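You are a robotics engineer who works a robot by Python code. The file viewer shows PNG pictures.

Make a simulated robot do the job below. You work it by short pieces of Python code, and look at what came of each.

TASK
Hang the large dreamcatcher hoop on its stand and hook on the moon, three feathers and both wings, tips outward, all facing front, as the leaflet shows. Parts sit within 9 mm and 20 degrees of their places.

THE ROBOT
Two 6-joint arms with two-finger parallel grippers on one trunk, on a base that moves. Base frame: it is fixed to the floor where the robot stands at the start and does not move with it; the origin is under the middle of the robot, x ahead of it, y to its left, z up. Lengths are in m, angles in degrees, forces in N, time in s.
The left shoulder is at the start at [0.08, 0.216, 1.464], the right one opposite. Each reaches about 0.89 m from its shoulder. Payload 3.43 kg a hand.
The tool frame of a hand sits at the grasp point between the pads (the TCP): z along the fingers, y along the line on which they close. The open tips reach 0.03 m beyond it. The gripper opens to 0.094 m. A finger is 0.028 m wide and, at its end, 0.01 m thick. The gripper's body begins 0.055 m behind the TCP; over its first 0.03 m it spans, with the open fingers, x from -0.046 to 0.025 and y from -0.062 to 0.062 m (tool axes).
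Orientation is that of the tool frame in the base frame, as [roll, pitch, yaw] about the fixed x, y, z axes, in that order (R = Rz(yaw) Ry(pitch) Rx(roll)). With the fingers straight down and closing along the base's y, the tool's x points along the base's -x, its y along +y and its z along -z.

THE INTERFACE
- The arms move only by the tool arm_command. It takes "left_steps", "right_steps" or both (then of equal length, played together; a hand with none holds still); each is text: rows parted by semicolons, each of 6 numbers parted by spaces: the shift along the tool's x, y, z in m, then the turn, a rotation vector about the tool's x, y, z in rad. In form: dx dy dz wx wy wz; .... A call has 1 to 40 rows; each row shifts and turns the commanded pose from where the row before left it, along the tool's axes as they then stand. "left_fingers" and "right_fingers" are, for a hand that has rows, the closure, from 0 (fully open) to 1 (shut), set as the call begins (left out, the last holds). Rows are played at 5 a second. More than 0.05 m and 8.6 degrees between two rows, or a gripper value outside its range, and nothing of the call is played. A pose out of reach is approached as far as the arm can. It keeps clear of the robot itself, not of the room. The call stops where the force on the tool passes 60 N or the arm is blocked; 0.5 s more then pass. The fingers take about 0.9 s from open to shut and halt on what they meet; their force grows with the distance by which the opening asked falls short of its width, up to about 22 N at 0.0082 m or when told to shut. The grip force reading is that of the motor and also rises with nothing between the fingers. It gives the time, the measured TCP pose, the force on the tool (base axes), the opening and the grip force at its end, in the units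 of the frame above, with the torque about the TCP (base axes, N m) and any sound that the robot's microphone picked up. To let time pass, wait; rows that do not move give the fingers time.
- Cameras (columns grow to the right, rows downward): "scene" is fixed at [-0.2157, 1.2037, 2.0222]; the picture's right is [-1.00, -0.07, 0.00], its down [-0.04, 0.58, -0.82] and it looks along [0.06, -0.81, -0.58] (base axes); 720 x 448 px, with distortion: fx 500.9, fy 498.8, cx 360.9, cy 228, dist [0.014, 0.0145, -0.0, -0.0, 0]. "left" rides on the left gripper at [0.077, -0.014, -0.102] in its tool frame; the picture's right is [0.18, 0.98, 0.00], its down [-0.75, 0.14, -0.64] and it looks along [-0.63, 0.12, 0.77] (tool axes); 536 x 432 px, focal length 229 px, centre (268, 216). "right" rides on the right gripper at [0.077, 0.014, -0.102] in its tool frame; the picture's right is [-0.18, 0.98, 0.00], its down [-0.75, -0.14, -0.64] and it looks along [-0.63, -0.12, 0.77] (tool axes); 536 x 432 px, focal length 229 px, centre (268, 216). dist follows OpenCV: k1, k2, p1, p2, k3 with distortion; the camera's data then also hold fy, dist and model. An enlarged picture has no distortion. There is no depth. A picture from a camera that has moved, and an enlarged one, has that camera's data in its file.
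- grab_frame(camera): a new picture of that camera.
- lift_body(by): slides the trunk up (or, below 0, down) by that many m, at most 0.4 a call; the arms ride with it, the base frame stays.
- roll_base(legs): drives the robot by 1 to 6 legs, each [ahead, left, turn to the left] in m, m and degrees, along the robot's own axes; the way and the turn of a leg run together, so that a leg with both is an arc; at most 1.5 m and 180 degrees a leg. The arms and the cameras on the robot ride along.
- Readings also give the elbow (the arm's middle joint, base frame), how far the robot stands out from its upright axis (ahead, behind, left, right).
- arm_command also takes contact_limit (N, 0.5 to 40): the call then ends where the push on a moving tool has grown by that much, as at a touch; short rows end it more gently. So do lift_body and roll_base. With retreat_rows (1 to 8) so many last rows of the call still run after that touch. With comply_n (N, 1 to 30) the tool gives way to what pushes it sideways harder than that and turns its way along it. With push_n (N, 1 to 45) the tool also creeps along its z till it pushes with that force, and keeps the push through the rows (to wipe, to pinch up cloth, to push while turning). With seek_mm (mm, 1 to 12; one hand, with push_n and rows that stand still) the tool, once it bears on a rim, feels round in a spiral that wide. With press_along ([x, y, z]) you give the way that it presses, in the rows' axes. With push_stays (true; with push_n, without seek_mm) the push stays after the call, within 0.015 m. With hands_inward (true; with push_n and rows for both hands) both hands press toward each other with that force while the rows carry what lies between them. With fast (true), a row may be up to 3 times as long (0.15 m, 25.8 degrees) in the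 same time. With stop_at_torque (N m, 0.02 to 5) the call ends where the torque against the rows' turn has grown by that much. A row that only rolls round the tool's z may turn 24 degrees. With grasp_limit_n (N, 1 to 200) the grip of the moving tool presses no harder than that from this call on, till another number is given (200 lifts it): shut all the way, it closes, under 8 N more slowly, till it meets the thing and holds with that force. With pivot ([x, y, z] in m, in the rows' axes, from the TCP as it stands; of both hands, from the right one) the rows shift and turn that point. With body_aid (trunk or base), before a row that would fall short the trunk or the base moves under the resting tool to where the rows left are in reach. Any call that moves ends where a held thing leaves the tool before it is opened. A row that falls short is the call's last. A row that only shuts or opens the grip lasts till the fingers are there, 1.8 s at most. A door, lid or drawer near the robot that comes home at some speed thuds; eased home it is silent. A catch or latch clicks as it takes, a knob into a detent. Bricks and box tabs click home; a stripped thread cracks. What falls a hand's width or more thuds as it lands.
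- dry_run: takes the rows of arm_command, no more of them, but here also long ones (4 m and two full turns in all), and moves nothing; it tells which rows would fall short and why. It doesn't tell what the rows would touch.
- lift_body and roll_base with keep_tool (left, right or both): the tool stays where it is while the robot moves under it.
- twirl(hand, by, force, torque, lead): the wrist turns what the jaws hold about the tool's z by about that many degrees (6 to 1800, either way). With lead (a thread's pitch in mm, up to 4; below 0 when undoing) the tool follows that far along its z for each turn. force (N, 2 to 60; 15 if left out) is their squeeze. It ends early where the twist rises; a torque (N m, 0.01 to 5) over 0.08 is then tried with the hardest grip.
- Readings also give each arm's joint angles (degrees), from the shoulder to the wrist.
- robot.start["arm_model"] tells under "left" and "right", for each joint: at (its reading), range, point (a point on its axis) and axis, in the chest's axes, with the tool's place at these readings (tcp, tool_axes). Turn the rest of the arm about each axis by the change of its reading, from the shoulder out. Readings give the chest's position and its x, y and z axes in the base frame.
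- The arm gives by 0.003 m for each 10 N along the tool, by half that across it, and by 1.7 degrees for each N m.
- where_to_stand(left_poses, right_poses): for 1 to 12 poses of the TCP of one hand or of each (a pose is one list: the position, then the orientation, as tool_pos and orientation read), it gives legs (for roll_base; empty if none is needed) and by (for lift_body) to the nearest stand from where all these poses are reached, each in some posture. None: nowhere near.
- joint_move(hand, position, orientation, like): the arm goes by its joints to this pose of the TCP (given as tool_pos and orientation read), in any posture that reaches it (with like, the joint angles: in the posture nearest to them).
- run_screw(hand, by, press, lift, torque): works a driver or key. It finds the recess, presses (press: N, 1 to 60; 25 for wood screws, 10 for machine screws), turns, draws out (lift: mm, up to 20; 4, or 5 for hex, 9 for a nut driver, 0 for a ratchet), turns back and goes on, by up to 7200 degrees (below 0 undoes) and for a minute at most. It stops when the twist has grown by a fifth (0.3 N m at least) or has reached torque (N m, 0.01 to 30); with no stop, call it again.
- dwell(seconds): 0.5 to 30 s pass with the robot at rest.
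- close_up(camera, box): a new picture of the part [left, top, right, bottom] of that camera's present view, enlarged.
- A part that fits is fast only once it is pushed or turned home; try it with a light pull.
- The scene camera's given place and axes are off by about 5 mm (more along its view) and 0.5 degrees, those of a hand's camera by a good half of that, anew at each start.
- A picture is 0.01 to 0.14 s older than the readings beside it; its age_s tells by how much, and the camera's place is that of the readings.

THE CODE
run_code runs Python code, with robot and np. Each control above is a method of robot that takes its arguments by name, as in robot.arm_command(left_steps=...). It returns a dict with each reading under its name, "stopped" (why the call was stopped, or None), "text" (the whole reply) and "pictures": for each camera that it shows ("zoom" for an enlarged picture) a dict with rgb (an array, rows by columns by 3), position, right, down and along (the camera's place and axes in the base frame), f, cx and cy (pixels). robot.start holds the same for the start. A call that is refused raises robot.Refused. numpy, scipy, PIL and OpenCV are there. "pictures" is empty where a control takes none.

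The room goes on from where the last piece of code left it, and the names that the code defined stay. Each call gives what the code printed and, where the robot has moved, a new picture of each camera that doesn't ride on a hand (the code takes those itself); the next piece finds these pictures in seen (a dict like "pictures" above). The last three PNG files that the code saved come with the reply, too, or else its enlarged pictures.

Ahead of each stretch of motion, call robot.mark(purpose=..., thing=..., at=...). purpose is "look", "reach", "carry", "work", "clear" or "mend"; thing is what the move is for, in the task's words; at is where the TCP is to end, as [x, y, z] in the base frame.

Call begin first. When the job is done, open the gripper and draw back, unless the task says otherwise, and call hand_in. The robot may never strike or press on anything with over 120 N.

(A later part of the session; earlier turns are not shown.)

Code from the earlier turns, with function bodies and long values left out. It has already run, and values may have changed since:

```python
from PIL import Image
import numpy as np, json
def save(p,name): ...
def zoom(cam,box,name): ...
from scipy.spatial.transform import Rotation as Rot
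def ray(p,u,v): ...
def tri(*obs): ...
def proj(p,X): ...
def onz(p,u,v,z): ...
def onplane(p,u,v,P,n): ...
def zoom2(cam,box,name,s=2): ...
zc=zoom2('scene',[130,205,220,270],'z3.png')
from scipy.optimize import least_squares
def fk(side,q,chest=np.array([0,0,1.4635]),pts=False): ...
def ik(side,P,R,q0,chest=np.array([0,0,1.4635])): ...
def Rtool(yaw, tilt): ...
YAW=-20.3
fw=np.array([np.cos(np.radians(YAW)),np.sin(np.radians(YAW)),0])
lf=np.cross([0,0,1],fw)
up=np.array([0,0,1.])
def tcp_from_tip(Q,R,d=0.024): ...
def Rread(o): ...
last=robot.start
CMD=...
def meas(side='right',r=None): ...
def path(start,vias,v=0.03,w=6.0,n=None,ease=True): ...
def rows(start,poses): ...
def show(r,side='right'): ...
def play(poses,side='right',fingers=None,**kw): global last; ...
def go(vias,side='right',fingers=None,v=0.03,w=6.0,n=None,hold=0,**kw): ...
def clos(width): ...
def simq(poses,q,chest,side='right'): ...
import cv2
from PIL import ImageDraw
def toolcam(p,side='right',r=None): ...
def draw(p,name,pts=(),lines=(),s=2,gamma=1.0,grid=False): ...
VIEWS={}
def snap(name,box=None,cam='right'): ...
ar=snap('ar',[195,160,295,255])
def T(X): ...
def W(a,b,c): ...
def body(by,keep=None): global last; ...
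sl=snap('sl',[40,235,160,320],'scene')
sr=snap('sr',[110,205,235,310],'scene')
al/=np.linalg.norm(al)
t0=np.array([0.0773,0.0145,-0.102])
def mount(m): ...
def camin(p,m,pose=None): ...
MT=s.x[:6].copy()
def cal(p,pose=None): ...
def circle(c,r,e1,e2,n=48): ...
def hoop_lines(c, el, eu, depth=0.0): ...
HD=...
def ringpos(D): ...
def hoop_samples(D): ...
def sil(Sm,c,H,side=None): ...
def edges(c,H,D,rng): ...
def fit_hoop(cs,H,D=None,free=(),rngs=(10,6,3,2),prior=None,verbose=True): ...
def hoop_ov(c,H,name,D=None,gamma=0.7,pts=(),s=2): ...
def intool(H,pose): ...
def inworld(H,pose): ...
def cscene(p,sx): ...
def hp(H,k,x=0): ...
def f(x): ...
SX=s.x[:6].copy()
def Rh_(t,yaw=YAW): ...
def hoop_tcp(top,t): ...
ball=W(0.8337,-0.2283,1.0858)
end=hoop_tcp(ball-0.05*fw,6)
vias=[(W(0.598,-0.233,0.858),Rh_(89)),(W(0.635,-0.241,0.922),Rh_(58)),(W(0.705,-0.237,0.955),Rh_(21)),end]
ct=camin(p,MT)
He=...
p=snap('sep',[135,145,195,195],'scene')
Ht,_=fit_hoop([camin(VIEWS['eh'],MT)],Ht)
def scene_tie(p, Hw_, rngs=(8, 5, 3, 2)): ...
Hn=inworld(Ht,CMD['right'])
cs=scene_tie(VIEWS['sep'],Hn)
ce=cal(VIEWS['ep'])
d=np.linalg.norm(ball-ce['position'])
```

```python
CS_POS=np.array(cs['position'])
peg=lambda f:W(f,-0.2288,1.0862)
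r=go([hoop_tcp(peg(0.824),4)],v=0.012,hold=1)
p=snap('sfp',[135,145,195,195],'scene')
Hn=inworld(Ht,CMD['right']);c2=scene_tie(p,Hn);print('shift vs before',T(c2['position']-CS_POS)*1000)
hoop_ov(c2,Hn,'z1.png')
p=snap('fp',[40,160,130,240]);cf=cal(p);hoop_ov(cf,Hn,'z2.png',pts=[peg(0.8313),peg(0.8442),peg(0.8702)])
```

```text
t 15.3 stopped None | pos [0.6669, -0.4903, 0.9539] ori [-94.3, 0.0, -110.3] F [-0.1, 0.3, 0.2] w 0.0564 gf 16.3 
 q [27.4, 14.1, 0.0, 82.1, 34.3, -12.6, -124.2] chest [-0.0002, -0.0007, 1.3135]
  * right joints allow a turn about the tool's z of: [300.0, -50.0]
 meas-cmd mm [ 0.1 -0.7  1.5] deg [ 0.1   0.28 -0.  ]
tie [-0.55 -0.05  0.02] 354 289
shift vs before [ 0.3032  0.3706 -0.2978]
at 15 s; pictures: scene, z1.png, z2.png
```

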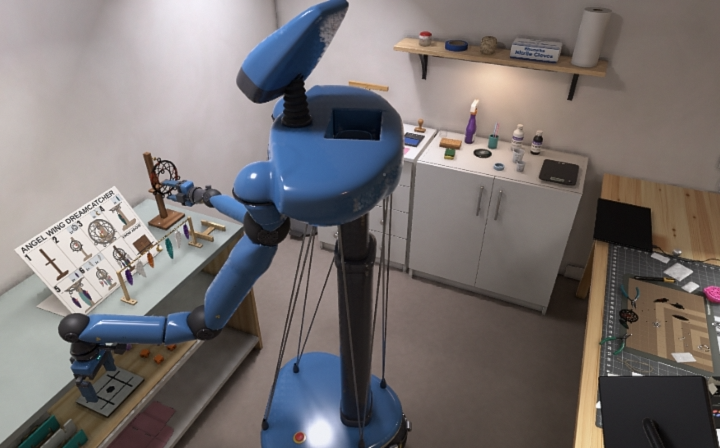

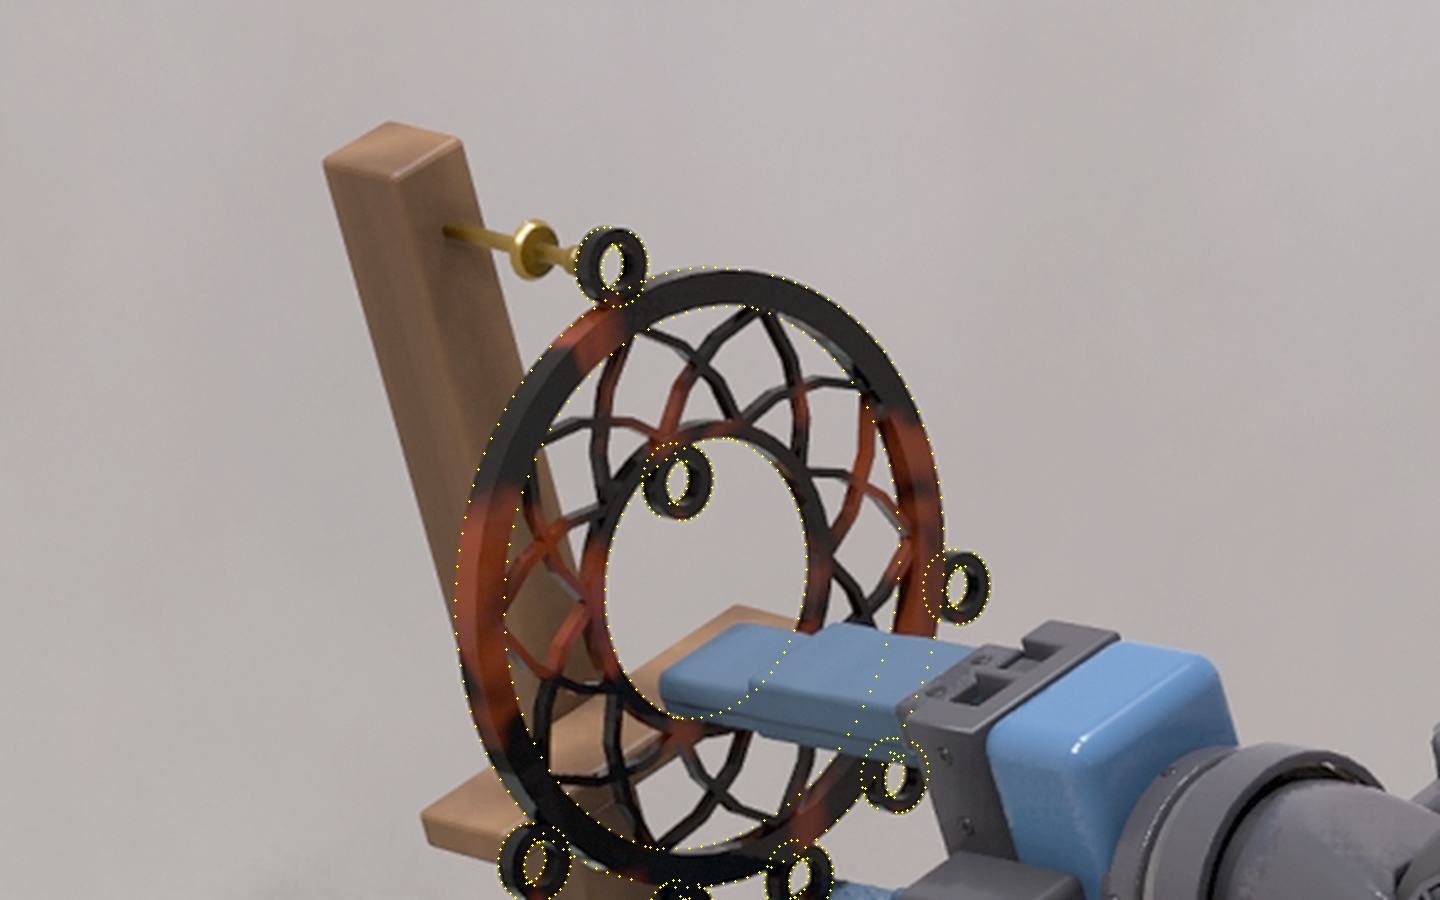

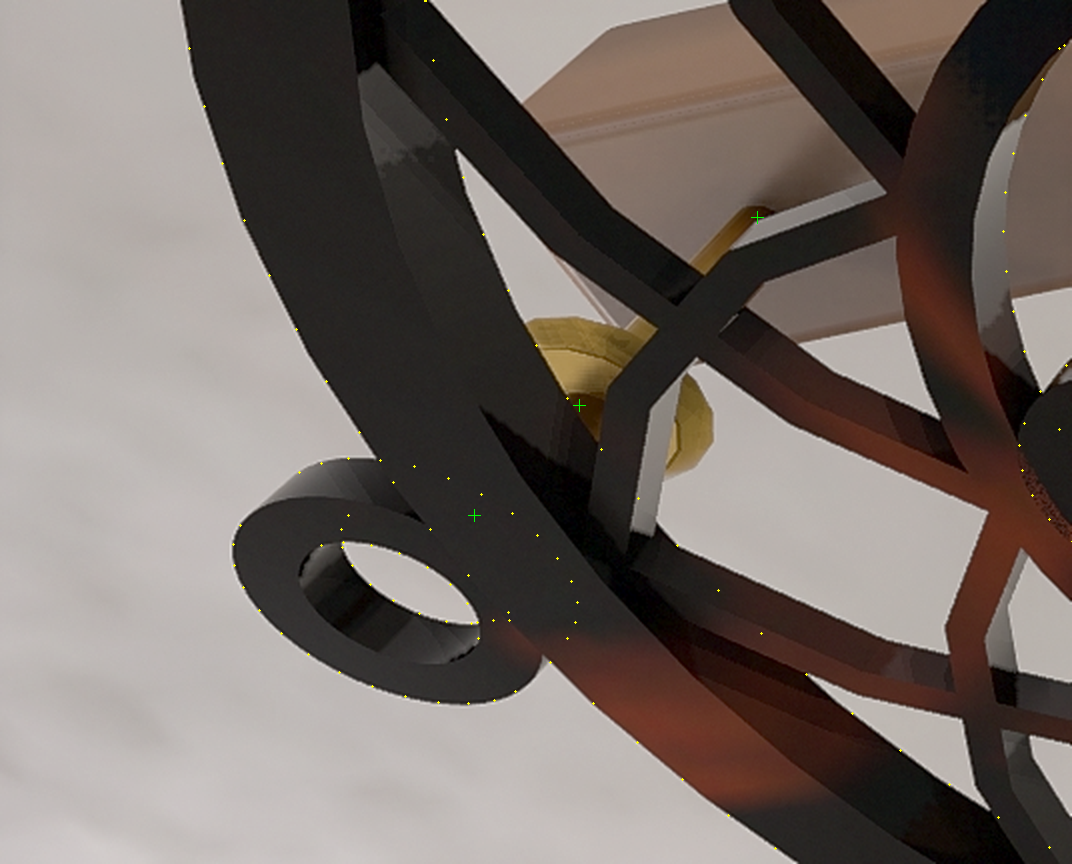

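```python
r=go([hoop_tcp(peg(0.8405)-0.0003*up,2.5)],v=0.005,contact_limit=3)
if r['stopped'] is None:
    r=go([hoop_tcp(peg(0.8408)-0.0028*up,1.5)],n=2,hold=1,contact_limit=3)
p=snap('sgp',[135,145,195,195],'scene');draw(p,'z1.png')
Hn=inworld(Ht,CMD['right']);c2=scene_tie(p,Hn);print('shift vs before',T(c2['position']-CS_POS)*1000)
p=snap('gp',[40,160,130,240]);cf=cal(p);hoop_ov(cf,Hn,'z2.png',pts=[peg(0.8313),peg(0.8442),peg(0.8702)])
```

```text
t 16.8 stopped None | pos [0.6857, -0.4987, 0.9532] ori [-92.7, 0.2, -110.3] F [0.4, -1.1, -1.1] w 0.0564 gf 15.9 
 q [27.1, 17.7, 0.0, 76.0, 46.5, -9.4, -136.3] chest [-0.0002, -0.0008, 1.3135]
  * right joints allow a turn about the tool's z of: [310.0, -40.0]
 meas-cmd mm [ 0.1 -2.1  1.8] deg [0.26 0.12 0.  ]
t 17.7 stopped None | pos [0.6883, -0.4985, 0.9492] ori [-91.7, 0.1, -110.3] F [-0.5, 0.8, -0.1] w 0.0564 gf 15.9 
 q [27.0, 18.2, 0.0, 73.9, 60.9, -7.7, -150.8] chest [-0.0003, -0.0007, 1.3135]
  * right joints allow a turn about the tool's z of: [330.0, -20.0]
 meas-cmd mm [ 0.2 -1.   0.7] deg [0.16 0.15 0.  ]
tie [-1.4   0.32 -0.58] 325 285
shift vs before [-0.63    0.4208 -0.8992]
at 18 s; pictures: scene, z1.png, z2.png
```

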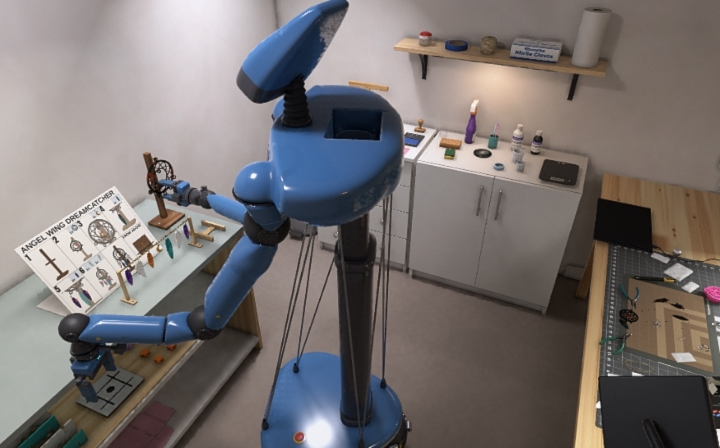

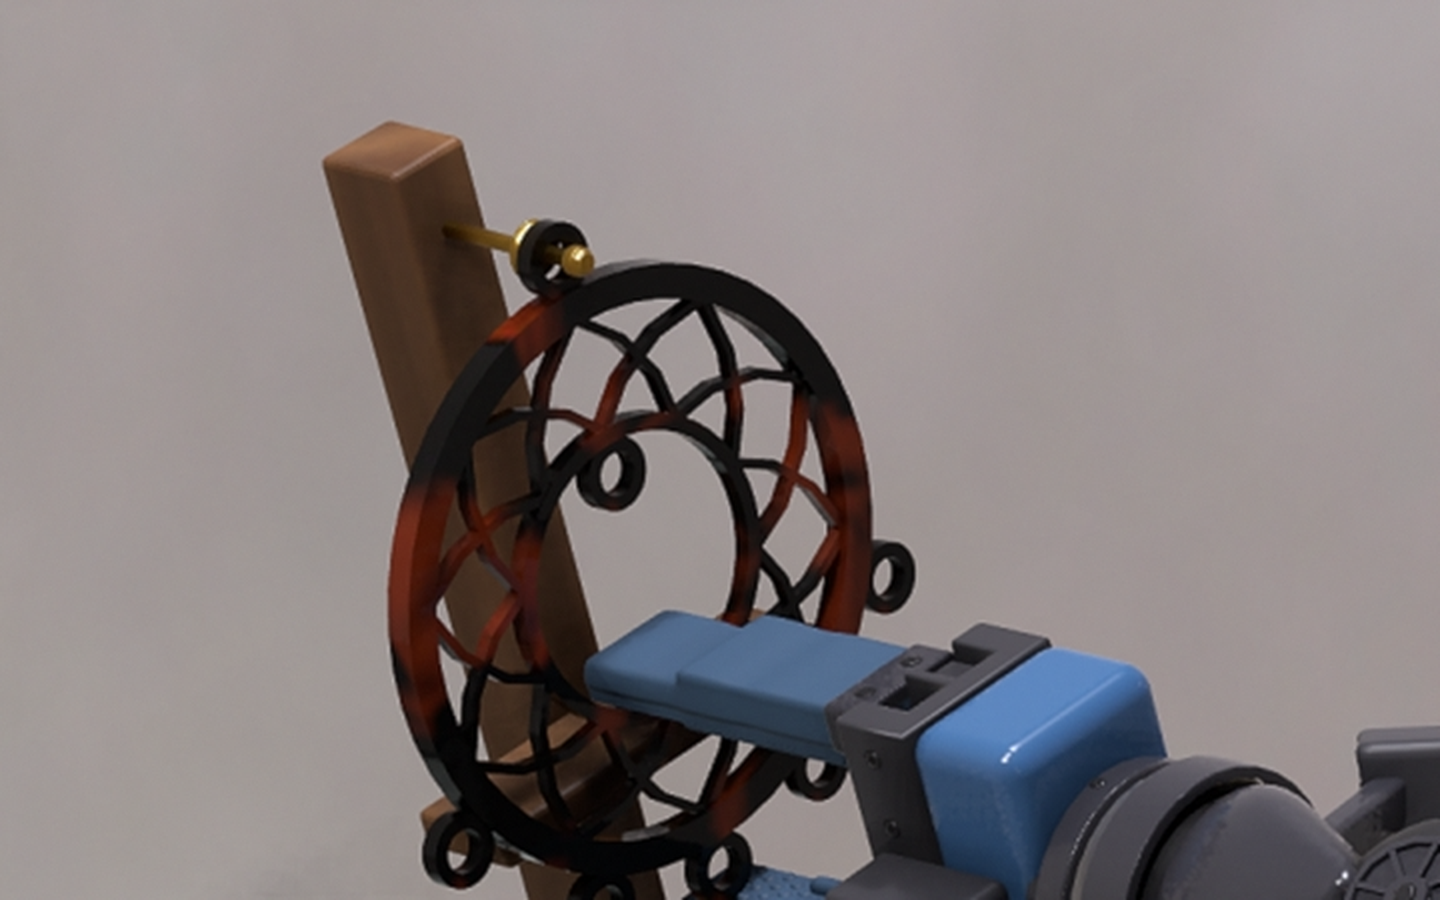

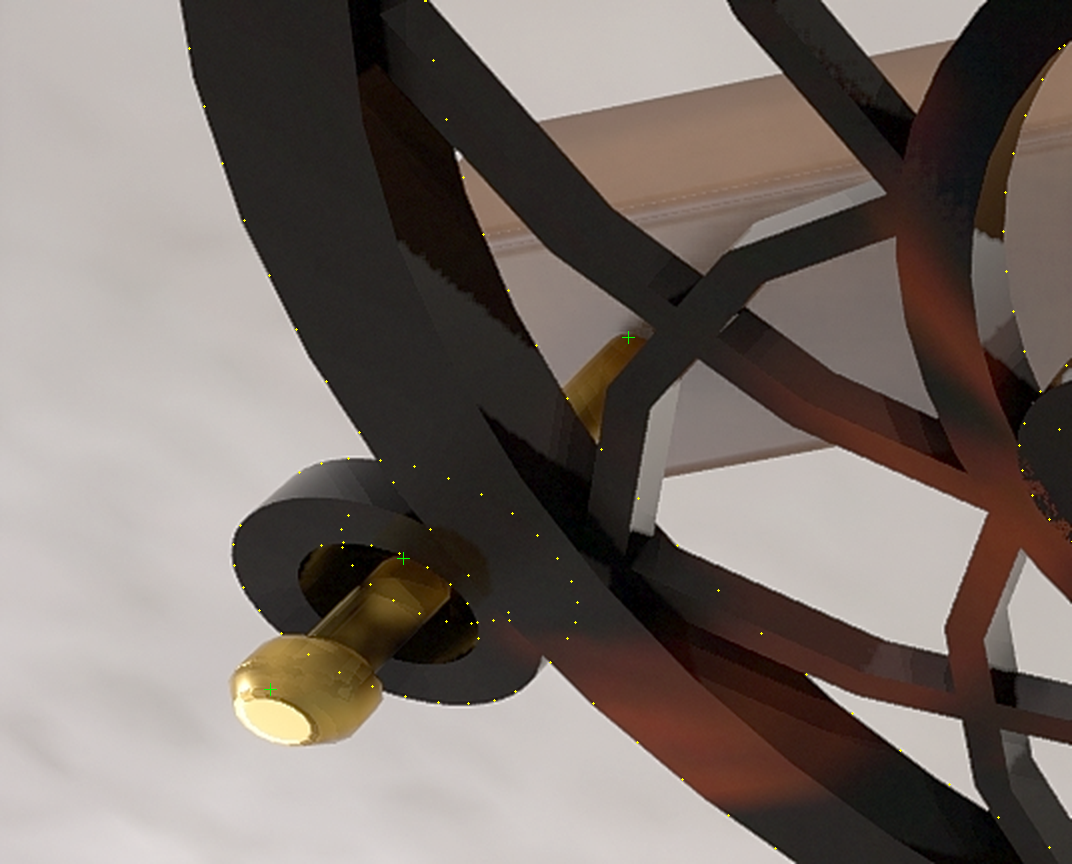

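```python
csr=cscene(sr,SX);czc=cscene(zc,SX);csl=cscene(sl,SX)
print('left screws',T(onz(csr,309/2,797/2,0.7853)),T(onz(csr,384/2,825/2,0.7853)))
FR=0.645
def onf(c,u,v,f=FR): return T(onplane(c,u/2,v/2,W(f,0,0),fw))
for nm,(u,v) in dict(r0=(903,194),p1=(843,238),w1=(730,326),teal=(598,428),moon=(470,527),orange=(345,625),w2=(199,740),p2=(45,858)).items():print(nm,onf(czc,u,v))
for nm,(u,v) in dict(moon_top=(500,545),moon_l=(466,600),moon_b=(503,643),moon_r=(541,602),teal_top=(615,458),teal_tip=(689,749),p1_top=(860,266),p1_tip=(902,474),w1_top=(748,353),w1_tip=(773,628)).items():print(nm,onf(czc,u,v,0.643))
print('table z',onplane(cscene(sr,SX),391/2,857/2,W(0.615,0,0),fw))
```

```text
left screws [0.6645 0.2189 0.7853] [0.6237 0.2187 0.7853]
r0 [ 0.645  -0.1349  0.9102]
p1 [ 0.645  -0.1098  0.911 ]
w1 [ 0.645  -0.0635  0.9109]
teal [ 0.645  -0.0114  0.911 ]
moon [0.645  0.0371 0.911 ]
orange [0.645  0.0829 0.9107]
w2 [0.645  0.1343 0.9103]
p2 [0.645  0.1859 0.9107]
moon_top [0.643  0.0313 0.9015]
moon_l [0.643  0.0465 0.8938]
moon_b [0.643  0.0392 0.874 ]
moon_r [0.643  0.0238 0.877 ]
teal_top [ 0.643  -0.0124  0.9007]
teal_tip [ 0.643 -0.01   0.801]
p1_top [ 0.643  -0.1115  0.9009]
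p1_tip [ 0.643 -0.108  0.83 ]
w1_top [ 0.643  -0.0653  0.901 ]
w1_tip [ 0.643  -0.0491  0.816 ]
table z [ 0.6554 -0.001   0.7775]
at 18 s; pictures: none, as the robot has not moved
```

```python
def boxpts(lo,hi,st=0.005):
    g=[np.linspace(a,b,max(2,int(np.ceil((b-a)/st))+1)) for a,b in zip(lo,hi)];G=np.stack(np.meshgrid(*g,indexing='ij'),-1).reshape(-1,3)
    return G[((np.abs(G-lo)<1e-9)|(np.abs(G-hi)<1e-9)).any(1)]
def sph(c,r,n=150):
    i=np.arange(n)+.5;ph=np.arccos(1-2*i/n);th=np.pi*(1+5**.5)*i;return c+r*np.stack([np.cos(th)*np.sin(ph),np.sin(th)*np.sin(ph),np.cos(ph)],1)
def hand_pts(w):
    d={};F=[]
    for sg in(1,-1):
        F.append(boxpts(np.array([-.014,w/2,.012]),np.array([.014,w/2+.010,.03]),.003)*[1,sg,1]);F.append(boxpts(np.array([-.014,w/2,-.055]),np.array([.014,w/2+.018,.012]),.004)*[1,sg,1])
    d['fing']=np.concatenate(F)
    d['body']=np.concatenate([boxpts(np.array([-.025,-.064,-.108]),np.array([.025,.064,-.055])),boxpts(np.array([-.046,-.02,-.1]),np.array([-.025,.02,-.058]))])
    d['cam']=np.concatenate([sph(t0-0.014*al,0.024),boxpts(np.array([.03,0.0,-.135]),np.array([.08,.024,-.11]))])
    a=np.linspace(0,2*np.pi,30);d['wrist']=np.concatenate([np.stack([.043*np.cos(a),.043*np.sin(a),0*a+z],1) for z in np.arange(-.2,-.105,.008)]+[sph(np.array([0,0,-.205]),.05)])
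    return d
OBS={'table':([0.552,-0.345,0.74],[1.1,1.2,0.779]),'postR':([0.639,-0.145,0.779],[0.651,-0.133,0.918]),'postL':([0.639,0.213,0.779],[0.651,0.225,0.918]),'rail':([0.643,-0.139,0.908],[0.647,0.219,0.912]),
 'cradle':([0.585,-0.28,0.779],[0.725,-0.178,0.803]),'stpost':([0.870,-0.24,0.779],[0.893,-0.217,1.103]),'stbase':([0.82,-0.29,0.779],[0.925,-0.168,0.796]),'bar':([0.845,-0.282,0.951],[0.872,-0.176,0.962]),'leaflet':([0.79,-0.09,0.779],[0.95,0.36,1.03])}
for k,l,zb_,hw in [('p1',-0.110,0.83,0.013),('w1',-0.062,0.816,0.019),('teal',-0.0114,0.80,0.015),('moon',0.036,0.874,0.013),('orange',0.083,0.83,0.013),('w2',0.133,0.816,0.019),('p2',0.186,0.83,0.013)]:OBS[k]=([0.639,l-hw,zb_],[0.650,l+hw,0.914])
def clear(poses,w,skip=(),extra=None,top=5):
    hp_=hand_pts(w);out={}
    if extra is not None:hp_['held']=extra
    for i,(P,R) in enumerate(poses):
        for a,X in hp_.items():
            Y=T(X@R.T+P)
            for k,(lo,hi) in OBS.items():
                if k in skip:continue
                d=np.linalg.norm(np.maximum(0,np.maximum(np.array(lo)-Y,Y-np.array(hi))),axis=1).min()
                if d<out.get((a,k),(9,))[0]:out[(a,k)]=(d,i)
    print('clear:',[(k,round(v[0]*1000,1),v[1]) for k,v in sorted(out.items(),key=lambda t:t[1][0])[:top]])
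def Rr_(t,roll=0,yaw=YAW): return Rtool(yaw,t)@Rot.from_euler('z',roll,degrees=True).as_matrix()
P0=CMD['right'][0];print(T(P0))
vias=[(P0-0.022*fw,Rr_(2.5,-90)),(W(0.755,-0.229,0.957),Rr_(8,-83)),(W(0.685,-0.195,0.985),Rr_(16,-48)),(W(0.605,-0.07,0.972),Rr_(20,-10)),(W(0.562,0.036,0.912),Rr_(20,0))]
ps=path(CMD['right'],vias,v=0.028,w=6.5);print(len(ps));clear(ps,0.068)
q=simq(ps[::2]+[ps[-1]],last['right_joint angles'],np.array(last['chest position']))
```

```text
[ 0.818  -0.2278  0.9485]
24
clear: [(('fing', 'bar'), np.float64(19.7), 0), (('fing', 'stpost'), np.float64(23.3), 0), (('fing', 'postR'), np.float64(24.8), 11), (('fing', 'p1'), np.float64(28.1), 12), (('fing', 'w1'), np.float64(28.6), 14)]
[ 0.686 -0.497  0.949] [  27.   18.    0.   74.   61.   -7. -151.] 0.0
[ 0.668 -0.49   0.949] [  27.   14.    0.   80.   46.   -9. -136.] 0.0
[ 0.632 -0.478  0.956] [  28.    8.    0.   92.   23.  -20. -106.] 0.0
[ 0.605 -0.461  0.968] [ 27.   4.   0. 102.  15. -29. -87.] 0.0
[ 0.587 -0.442  0.981] [ 26.   2.   0. 109.   9. -36. -68.] 0.0
[ 0.572 -0.415  0.985] [ 23.  -1.   0. 115.   4. -40. -50.] 0.0
[ 0.558 -0.371  0.983] [ 16.  -5.   0. 119.  -6. -42. -25.] 0.0
[ 0.547 -0.315  0.977] [  6.  -8.   0. 122. -19. -46.   1.] 0.0
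[ 0.542 -0.262  0.969] [ -4. -10.   0. 122. -31. -49.  22.] 0.0
[ 0.54  -0.214  0.947] [-14. -10.   0. 118. -42. -51.  40.] 0.0
[ 0.54  -0.18   0.925] [-20.  -9.   0. 114. -50. -53.  51.] 0.0
[ 0.54  -0.163  0.914] [-23.  -8.   0. 111. -53. -54.  56.] 0.0
[ 0.54  -0.161  0.912] [-24.  -8.   0. 110. -54. -54.  57.] 0.0
at 18 s; pictures: none, as the robot has not moved
```

```python
Pc=P0-0.035*fw+0.001*up
robot.mark(purpose='clear',thing='large dreamcatcher hoop',at=Pc.tolist())
ps=[CMD['right']]*3+path(CMD['right'],[(Pc,Rr_(4,-90))],v=0.012)
r=play(ps,fingers=clos(0.068))
p=snap('h',[40,30,340,270]);ch_=cal(p)
Hh,_=fit_hoop([ch_],(W(0.8415,-0.2288,1.0055),np.stack([fw,lf,up],1)),rngs=(14,10,6,3,2));hoop_ov(ch_,Hh,'z1.png')
RW=np.stack([fw,lf,up],1)
def hinfo(H): print('hoop',T(H[0]),'rot(fw,lf,up)',np.degrees(Rot.from_matrix(RW.T@H[1]).as_rotvec()).round(2),'top',T(hp(H,'top')))
hinfo(Hh)
p=snap('shp',[135,145,195,205],'scene');draw(p,'z2.png')
```

```text
t 20.0 stopped None | pos [0.6552, -0.4878, 0.9502] ori [-94.1, 0.1, -110.4] F [-0.2, -0.3, 0.7] w 0.0681 gf 0.1 
 q [27.5, 12.2, 0.0, 84.1, 34.6, -12.6, -124.3] chest [-0.0003, -0.0008, 1.3135]
  * right joints allow a turn about the tool's z of: [300.0, -50.0]
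 meas-cmd mm [-0.1 -2.5  0.7] deg [ 0.13  0.06 -0.1 ]
n 414 inl 358 med 0.26
hoop [ 0.8413 -0.228   1.0039] rot(fw,lf,up) [-0.29 -0.08  0.13] top [ 0.8412 -0.2276  1.0816]
at 20 s; pictures: scene, z1.png, z2.png
```

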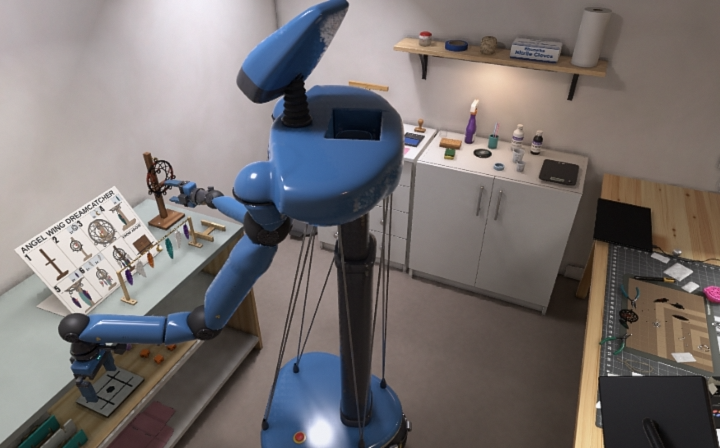

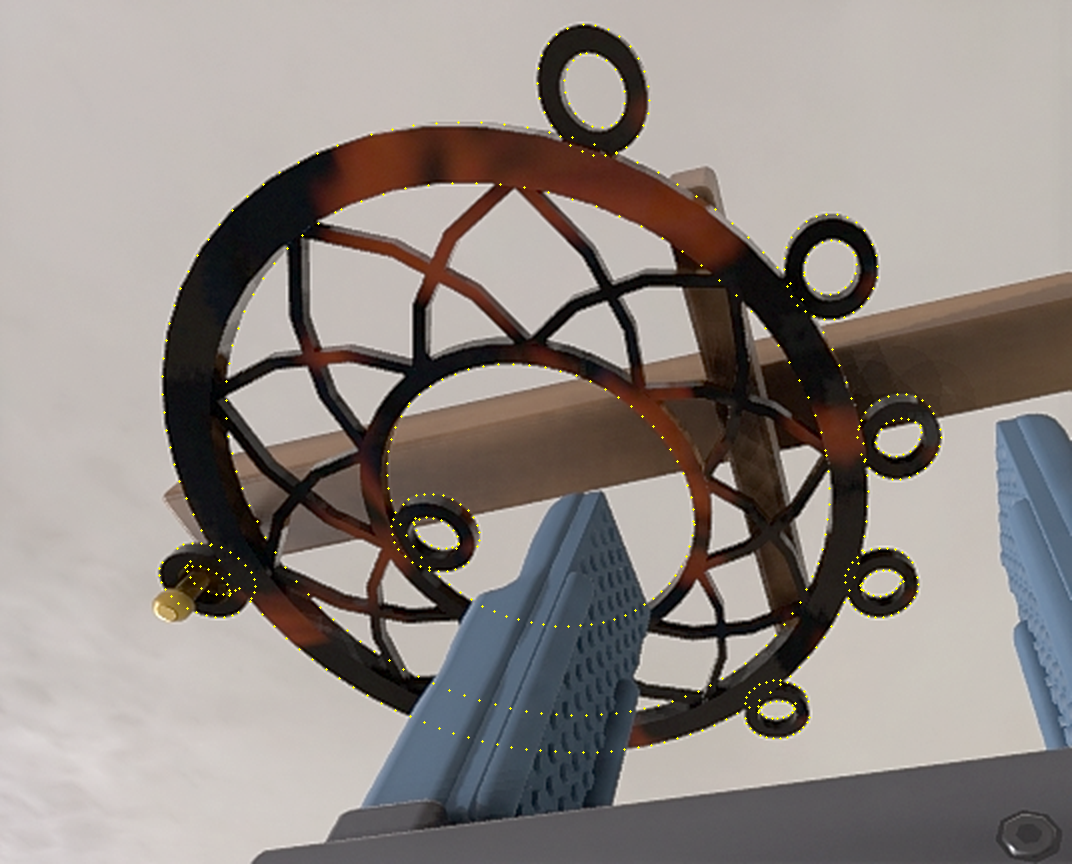

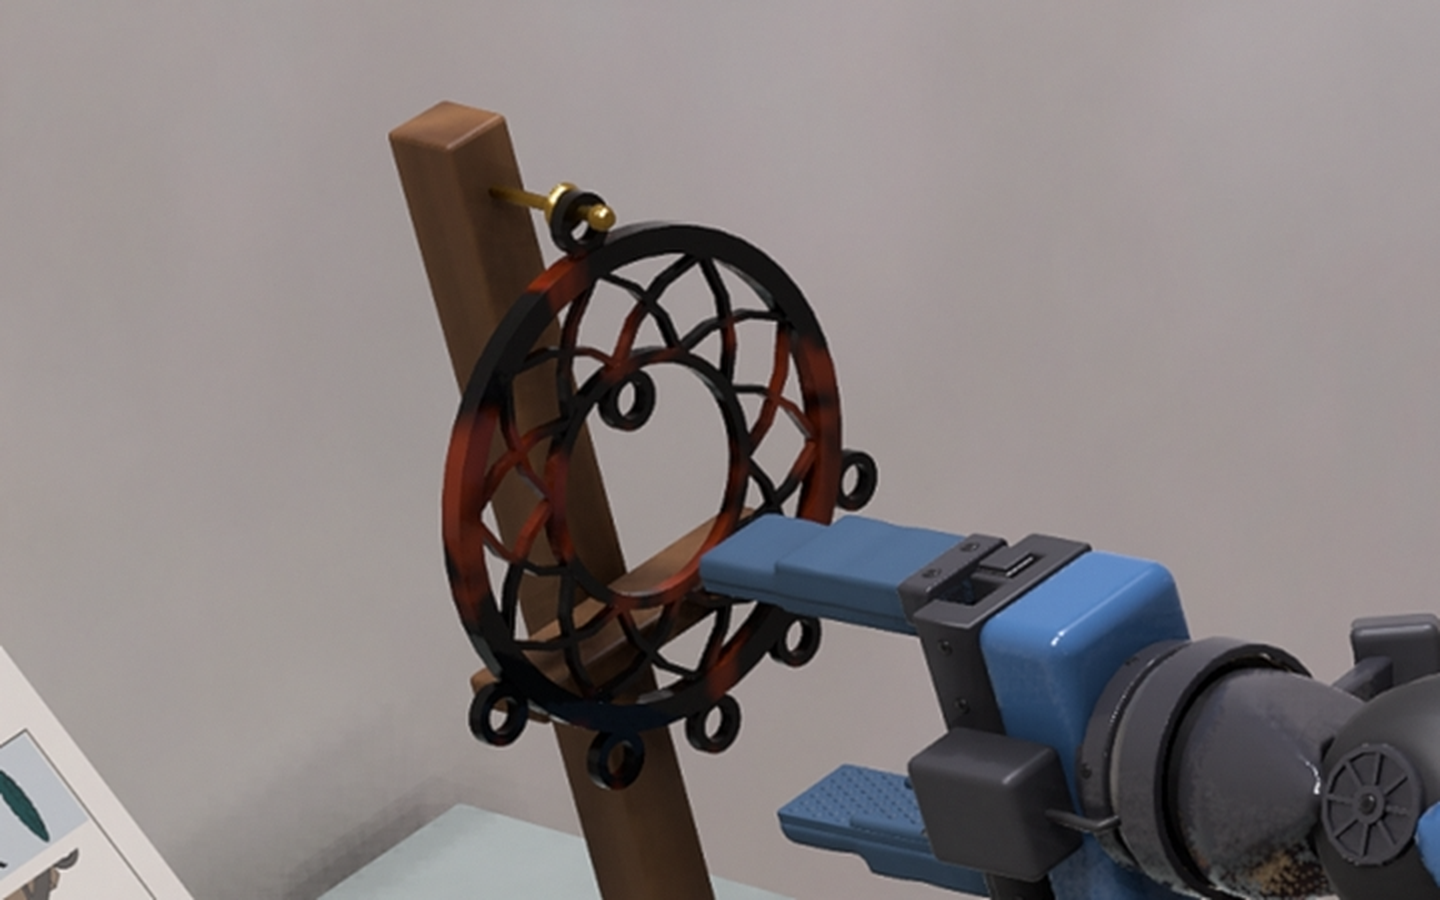

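```python
OBS['hoop']=([0.838,-0.306,0.918],[0.845,-0.151,1.09])
vias=[(W(0.750,-0.228,0.960),Rr_(9,-80)),(W(0.685,-0.195,0.987),Rr_(16,-48)),(W(0.603,-0.07,0.974),Rr_(20,-10)),(W(0.568,0.036,0.908),Rr_(20,0))]
ps=path(CMD['right'],vias,v=0.028,w=6.5);clear(ps,0.045)
robot.mark(purpose='reach',thing='moon',at=W(0.623,0.036,0.89).tolist())
r=play(ps+[ps[-1]],fingers=clos(0.042))
p=snap('m0');draw(p,'z1.png')
def rot180(name):
    Image.open(name).rotate(180).save(name)
```

```text
clear: [(('fing', 'hoop'), np.float64(24.5), 0), (('fing', 'postR'), np.float64(32.4), 11), (('fing', 'bar'), np.float64(33.3), 0), (('body', 'postR'), np.float64(33.7), 6), (('fing', 'teal'), np.float64(33.7), 16)]
t 25.0 stopped None | pos [0.5466, -0.1645, 0.9086] ori [-179.6, 70.3, 160.0] F [0.1, 0.2, 0.4] w 0.0422 gf 0.1 
 q [-22.7, -7.5, 0.0, 109.3, -53.8, -52.9, 56.9] chest [-0.0004, -0.0006, 1.3135]
  * right joints allow a turn about the tool's z of: [110.0, -230.0]
 meas-cmd mm [ 1.4 -1.2  0.6] deg [-0.23 -0.23 -0.08]
at 25 s; pictures: scene, z1.png
```

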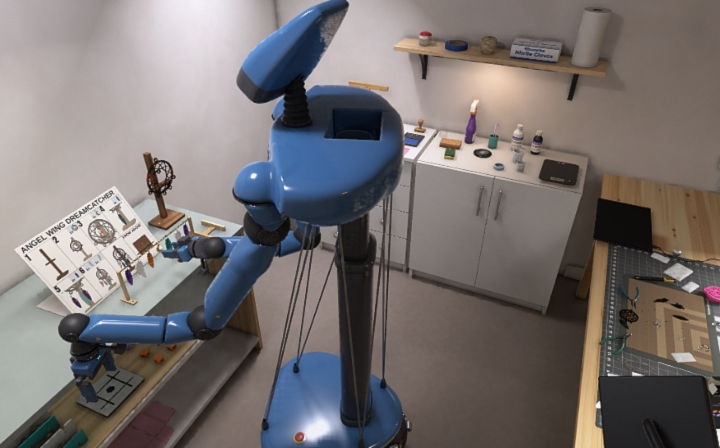

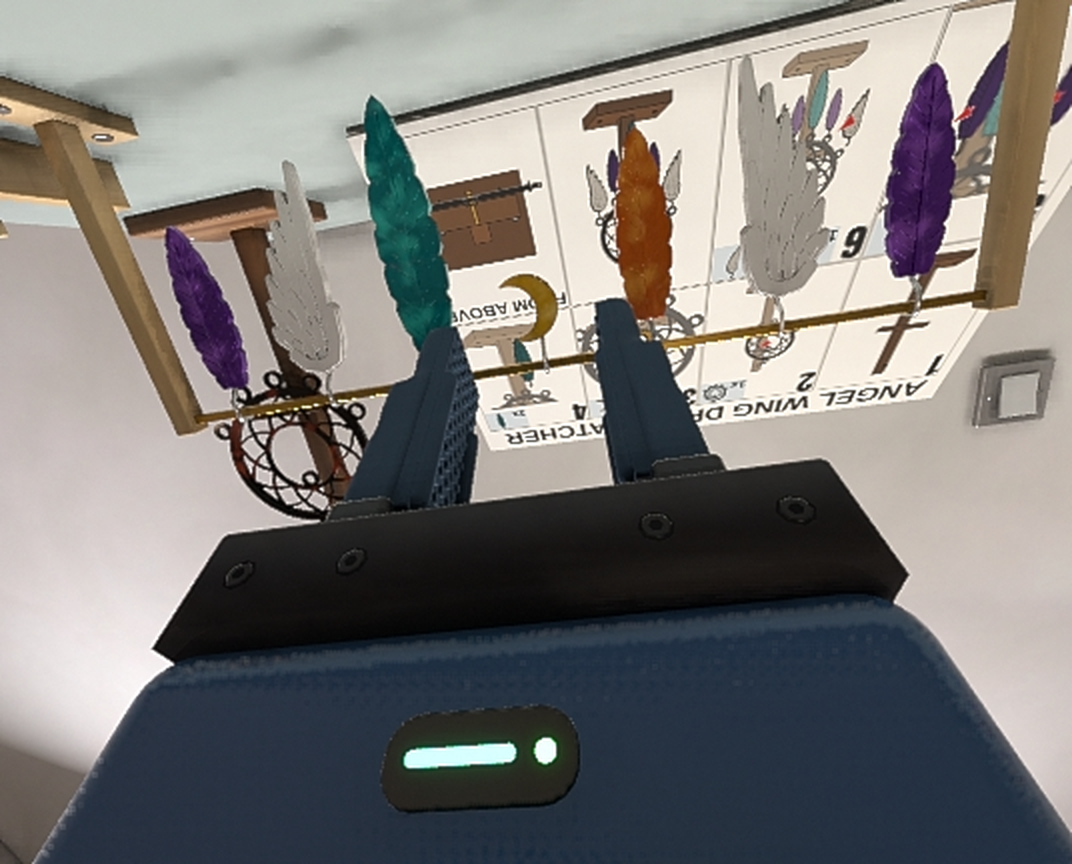

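```python
def boxfor(c_full,pts,m=4):
    U=proj(c_full,np.array(pts));return [max(0,U[:,0].min()-m),max(0,U[:,1].min()-m),min(c_full['rgb'].shape[1],U[:,0].max()+m),min(c_full['rgb'].shape[0],U[:,1].max()+m)]
def rect(c,f,l0,l1,z0,z1,ppm=12,name=None,grid=0.005,gamma=0.8,pts=(),lines=()):
    # upright view on the plane fw=f ; left of picture = larger lf
    w=int((l1-l0)*1000*ppm);h=int((z1-z0)*1000*ppm)
    Lg,Zg=np.meshgrid(l1-(np.arange(w)+.5)/ppm/1000,z1-(np.arange(h)+.5)/ppm/1000)
    X=f*fw+Lg[...,None]*lf+Zg[...,None]*up;U=proj(c,X).astype(np.float32)-0.5
    a=cv2.remap(c['rgb'],U[...,0],U[...,1],cv2.INTER_CUBIC)
    im=Image.fromarray(((a/255.)**gamma*255).astype(np.uint8));d=ImageDraw.Draw(im,'RGBA')
    px=lambda l,z:((l1-l)*1000*ppm,(z1-z)*1000*ppm)
    if grid:
        for l in np.arange(np.ceil(l0/grid),np.floor(l1/grid)+1)*grid:
            x=px(l,0)[0];d.line([x,0,x,h],fill=(0,120,255,70));d.text((x+2,2),'%.0f'%(l*1000),fill=(255,0,0,255))
        for z in np.arange(np.ceil(z0/grid),np.floor(z1/grid)+1)*grid:
            y=px(0,z)[1];d.line([0,y,w,y],fill=(0,120,255,70));d.text((2,y+2),'%.0f'%(z*1000),fill=(255,0,0,255))
    def onp(X):
        o=np.array(c['position']);dd=np.array(X)-o;Y=o+dd*(f-o@fw)/(dd@fw);return px(Y@lf,Y[2])
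    for X in pts:
        x,y=onp(X);d.line([x-6,y,x+6,y],fill=(0,255,0,255));d.line([x,y-6,x,y+6],fill=(0,255,0,255))
    for Ln in lines:d.line([onp(X) for X in Ln],fill=(255,255,0,255))
    if name:im.save(name)
    return a
def look(name,f,l0,l1,z0,z1,out,ppm=12,cam='right',**kw):
    full=cal(snap('_full')) if cam=='right' else cscene(robot.start['pictures']['scene'],SX)
    c=snap(name,boxfor(full,[W(f,l,z) for l in(l0,l1) for z in(z0,z1)],1),cam)
    c=cal(c) if cam=='right' else cscene(c,SX)
    rect(c,f,l0,l1,z0,z1,ppm,out,**kw);return c
cm=look('m0m',0.644,0.010,0.062,0.868,0.922,'z1.png',ppm=16)
cR=look('m0R',0.644,-0.14,0.01,0.795,0.925,'z2.png',ppm=7,grid=0.01)
cL=look('m0L',0.644,0.06,0.22,0.805,0.925,'z3.png',ppm=7,grid=0.01)
```

```text
at 25 s; pictures: z1.png, z2.png, z3.png
```

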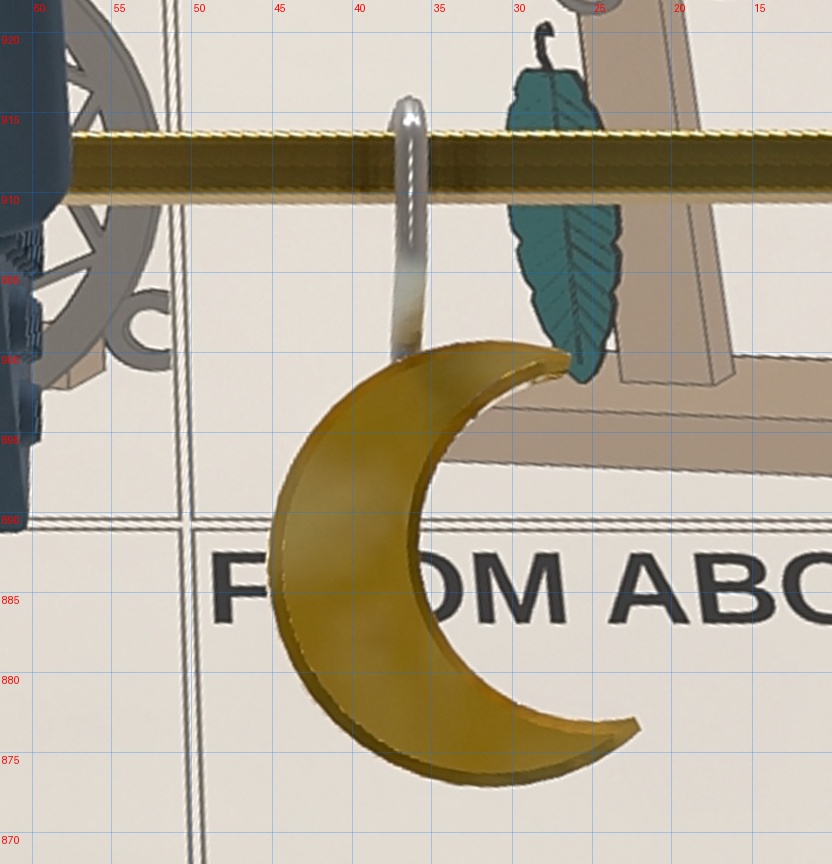

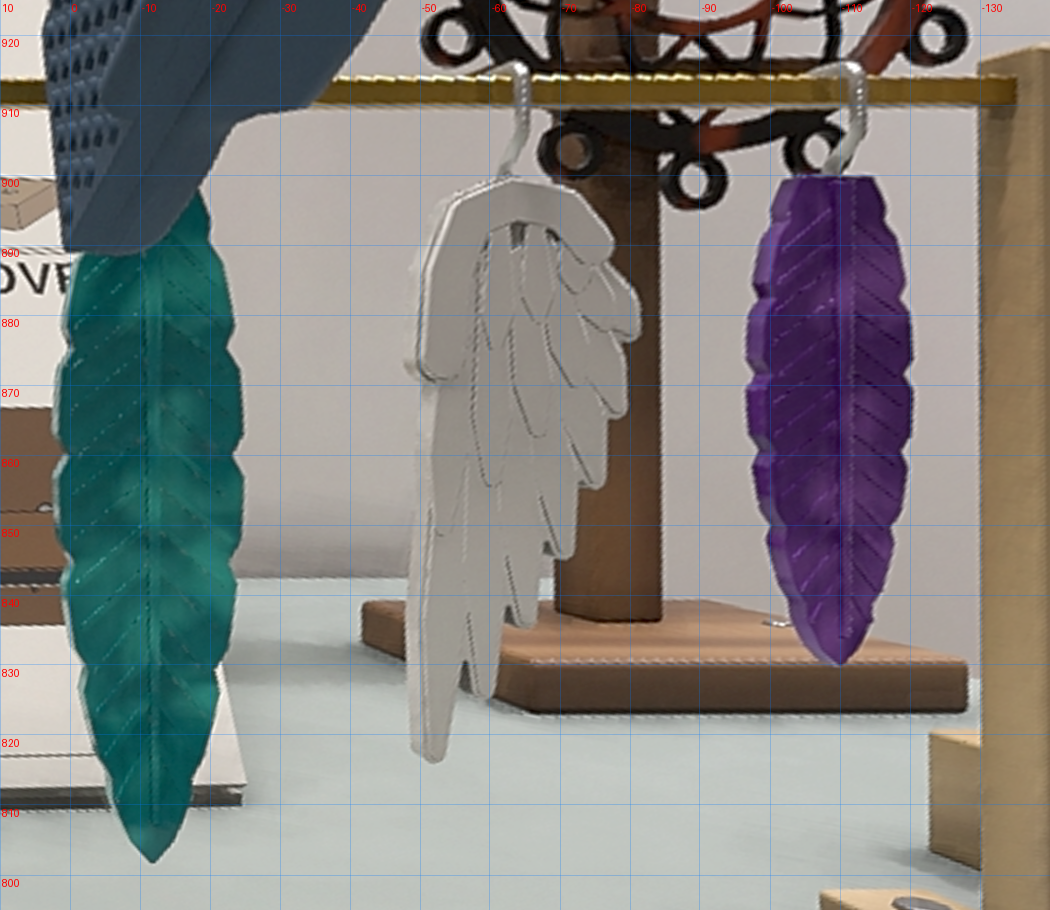

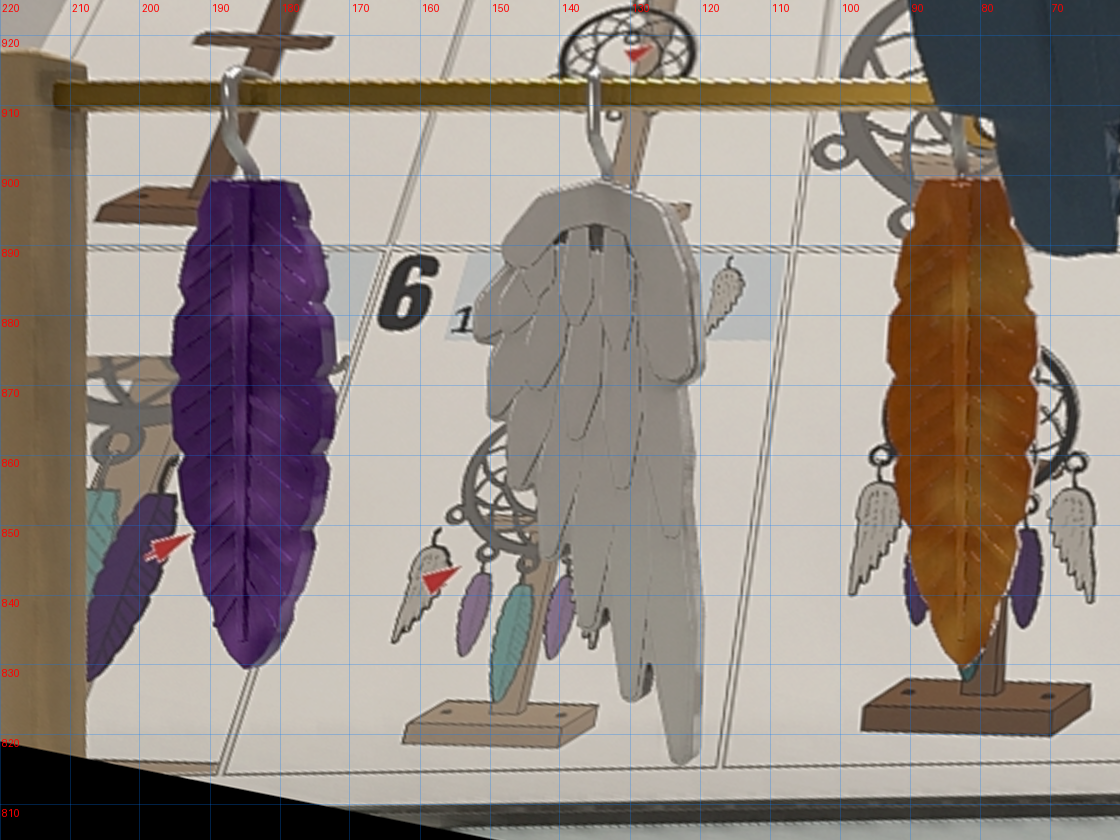

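```python
def rect_side(c,l,f0,f1,z0,z1,ppm=30,name=None,grid=0.002,gamma=0.8,lines=()):
    w=int((f1-f0)*1000*ppm);h=int((z1-z0)*1000*ppm)
    Fg,Zg=np.meshgrid(f0+(np.arange(w)+.5)/ppm/1000,z1-(np.arange(h)+.5)/ppm/1000)
    X=Fg[...,None]*fw+l*lf+Zg[...,None]*up;U=proj(c,X).astype(np.float32)-0.5
    a=cv2.remap(c['rgb'],U[...,0],U[...,1],cv2.INTER_CUBIC)
    im=Image.fromarray(((a/255.)**gamma*255).astype(np.uint8));d=ImageDraw.Draw(im,'RGBA')
    px=lambda f,z:((f-f0)*1000*ppm,(z1-z)*1000*ppm)
    for f in np.arange(np.ceil(f0/grid),np.floor(f1/grid)+1)*grid:
        x=px(f,0)[0];d.line([x,0,x,h],fill=(0,120,255,70));d.text((x+2,2),'%.0f'%(f*1000),fill=(255,0,0,255))
    for z in np.arange(np.ceil(z0/grid),np.floor(z1/grid)+1)*grid:
        y=px(0,z)[1];d.line([0,y,w,y],fill=(0,120,255,70));d.text((2,y+2),'%.0f'%(z*1000),fill=(255,0,0,255))
    im.save(name)
full=cal(VIEWS['m0'])
k2=cal(snap('k2',boxfor(full,[W(0.644,0.17,0.895),W(0.644,0.2,0.922),W(0.644,0.17,0.922),W(0.644,0.2,0.895)])));draw(k2,'z1.png')
k1=cal(snap('k1',boxfor(full,[W(0.644,-0.125,0.895),W(0.644,-0.095,0.922),W(0.644,-0.125,0.922),W(0.644,-0.095,0.895)])));draw(k1,'z2.png')
rect_side(cal(ar),-0.1093,0.630,0.660,0.892,0.922,name='z3.png')
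```

```text
at 25 s; pictures: z1.png, z2.png, z3.png
```

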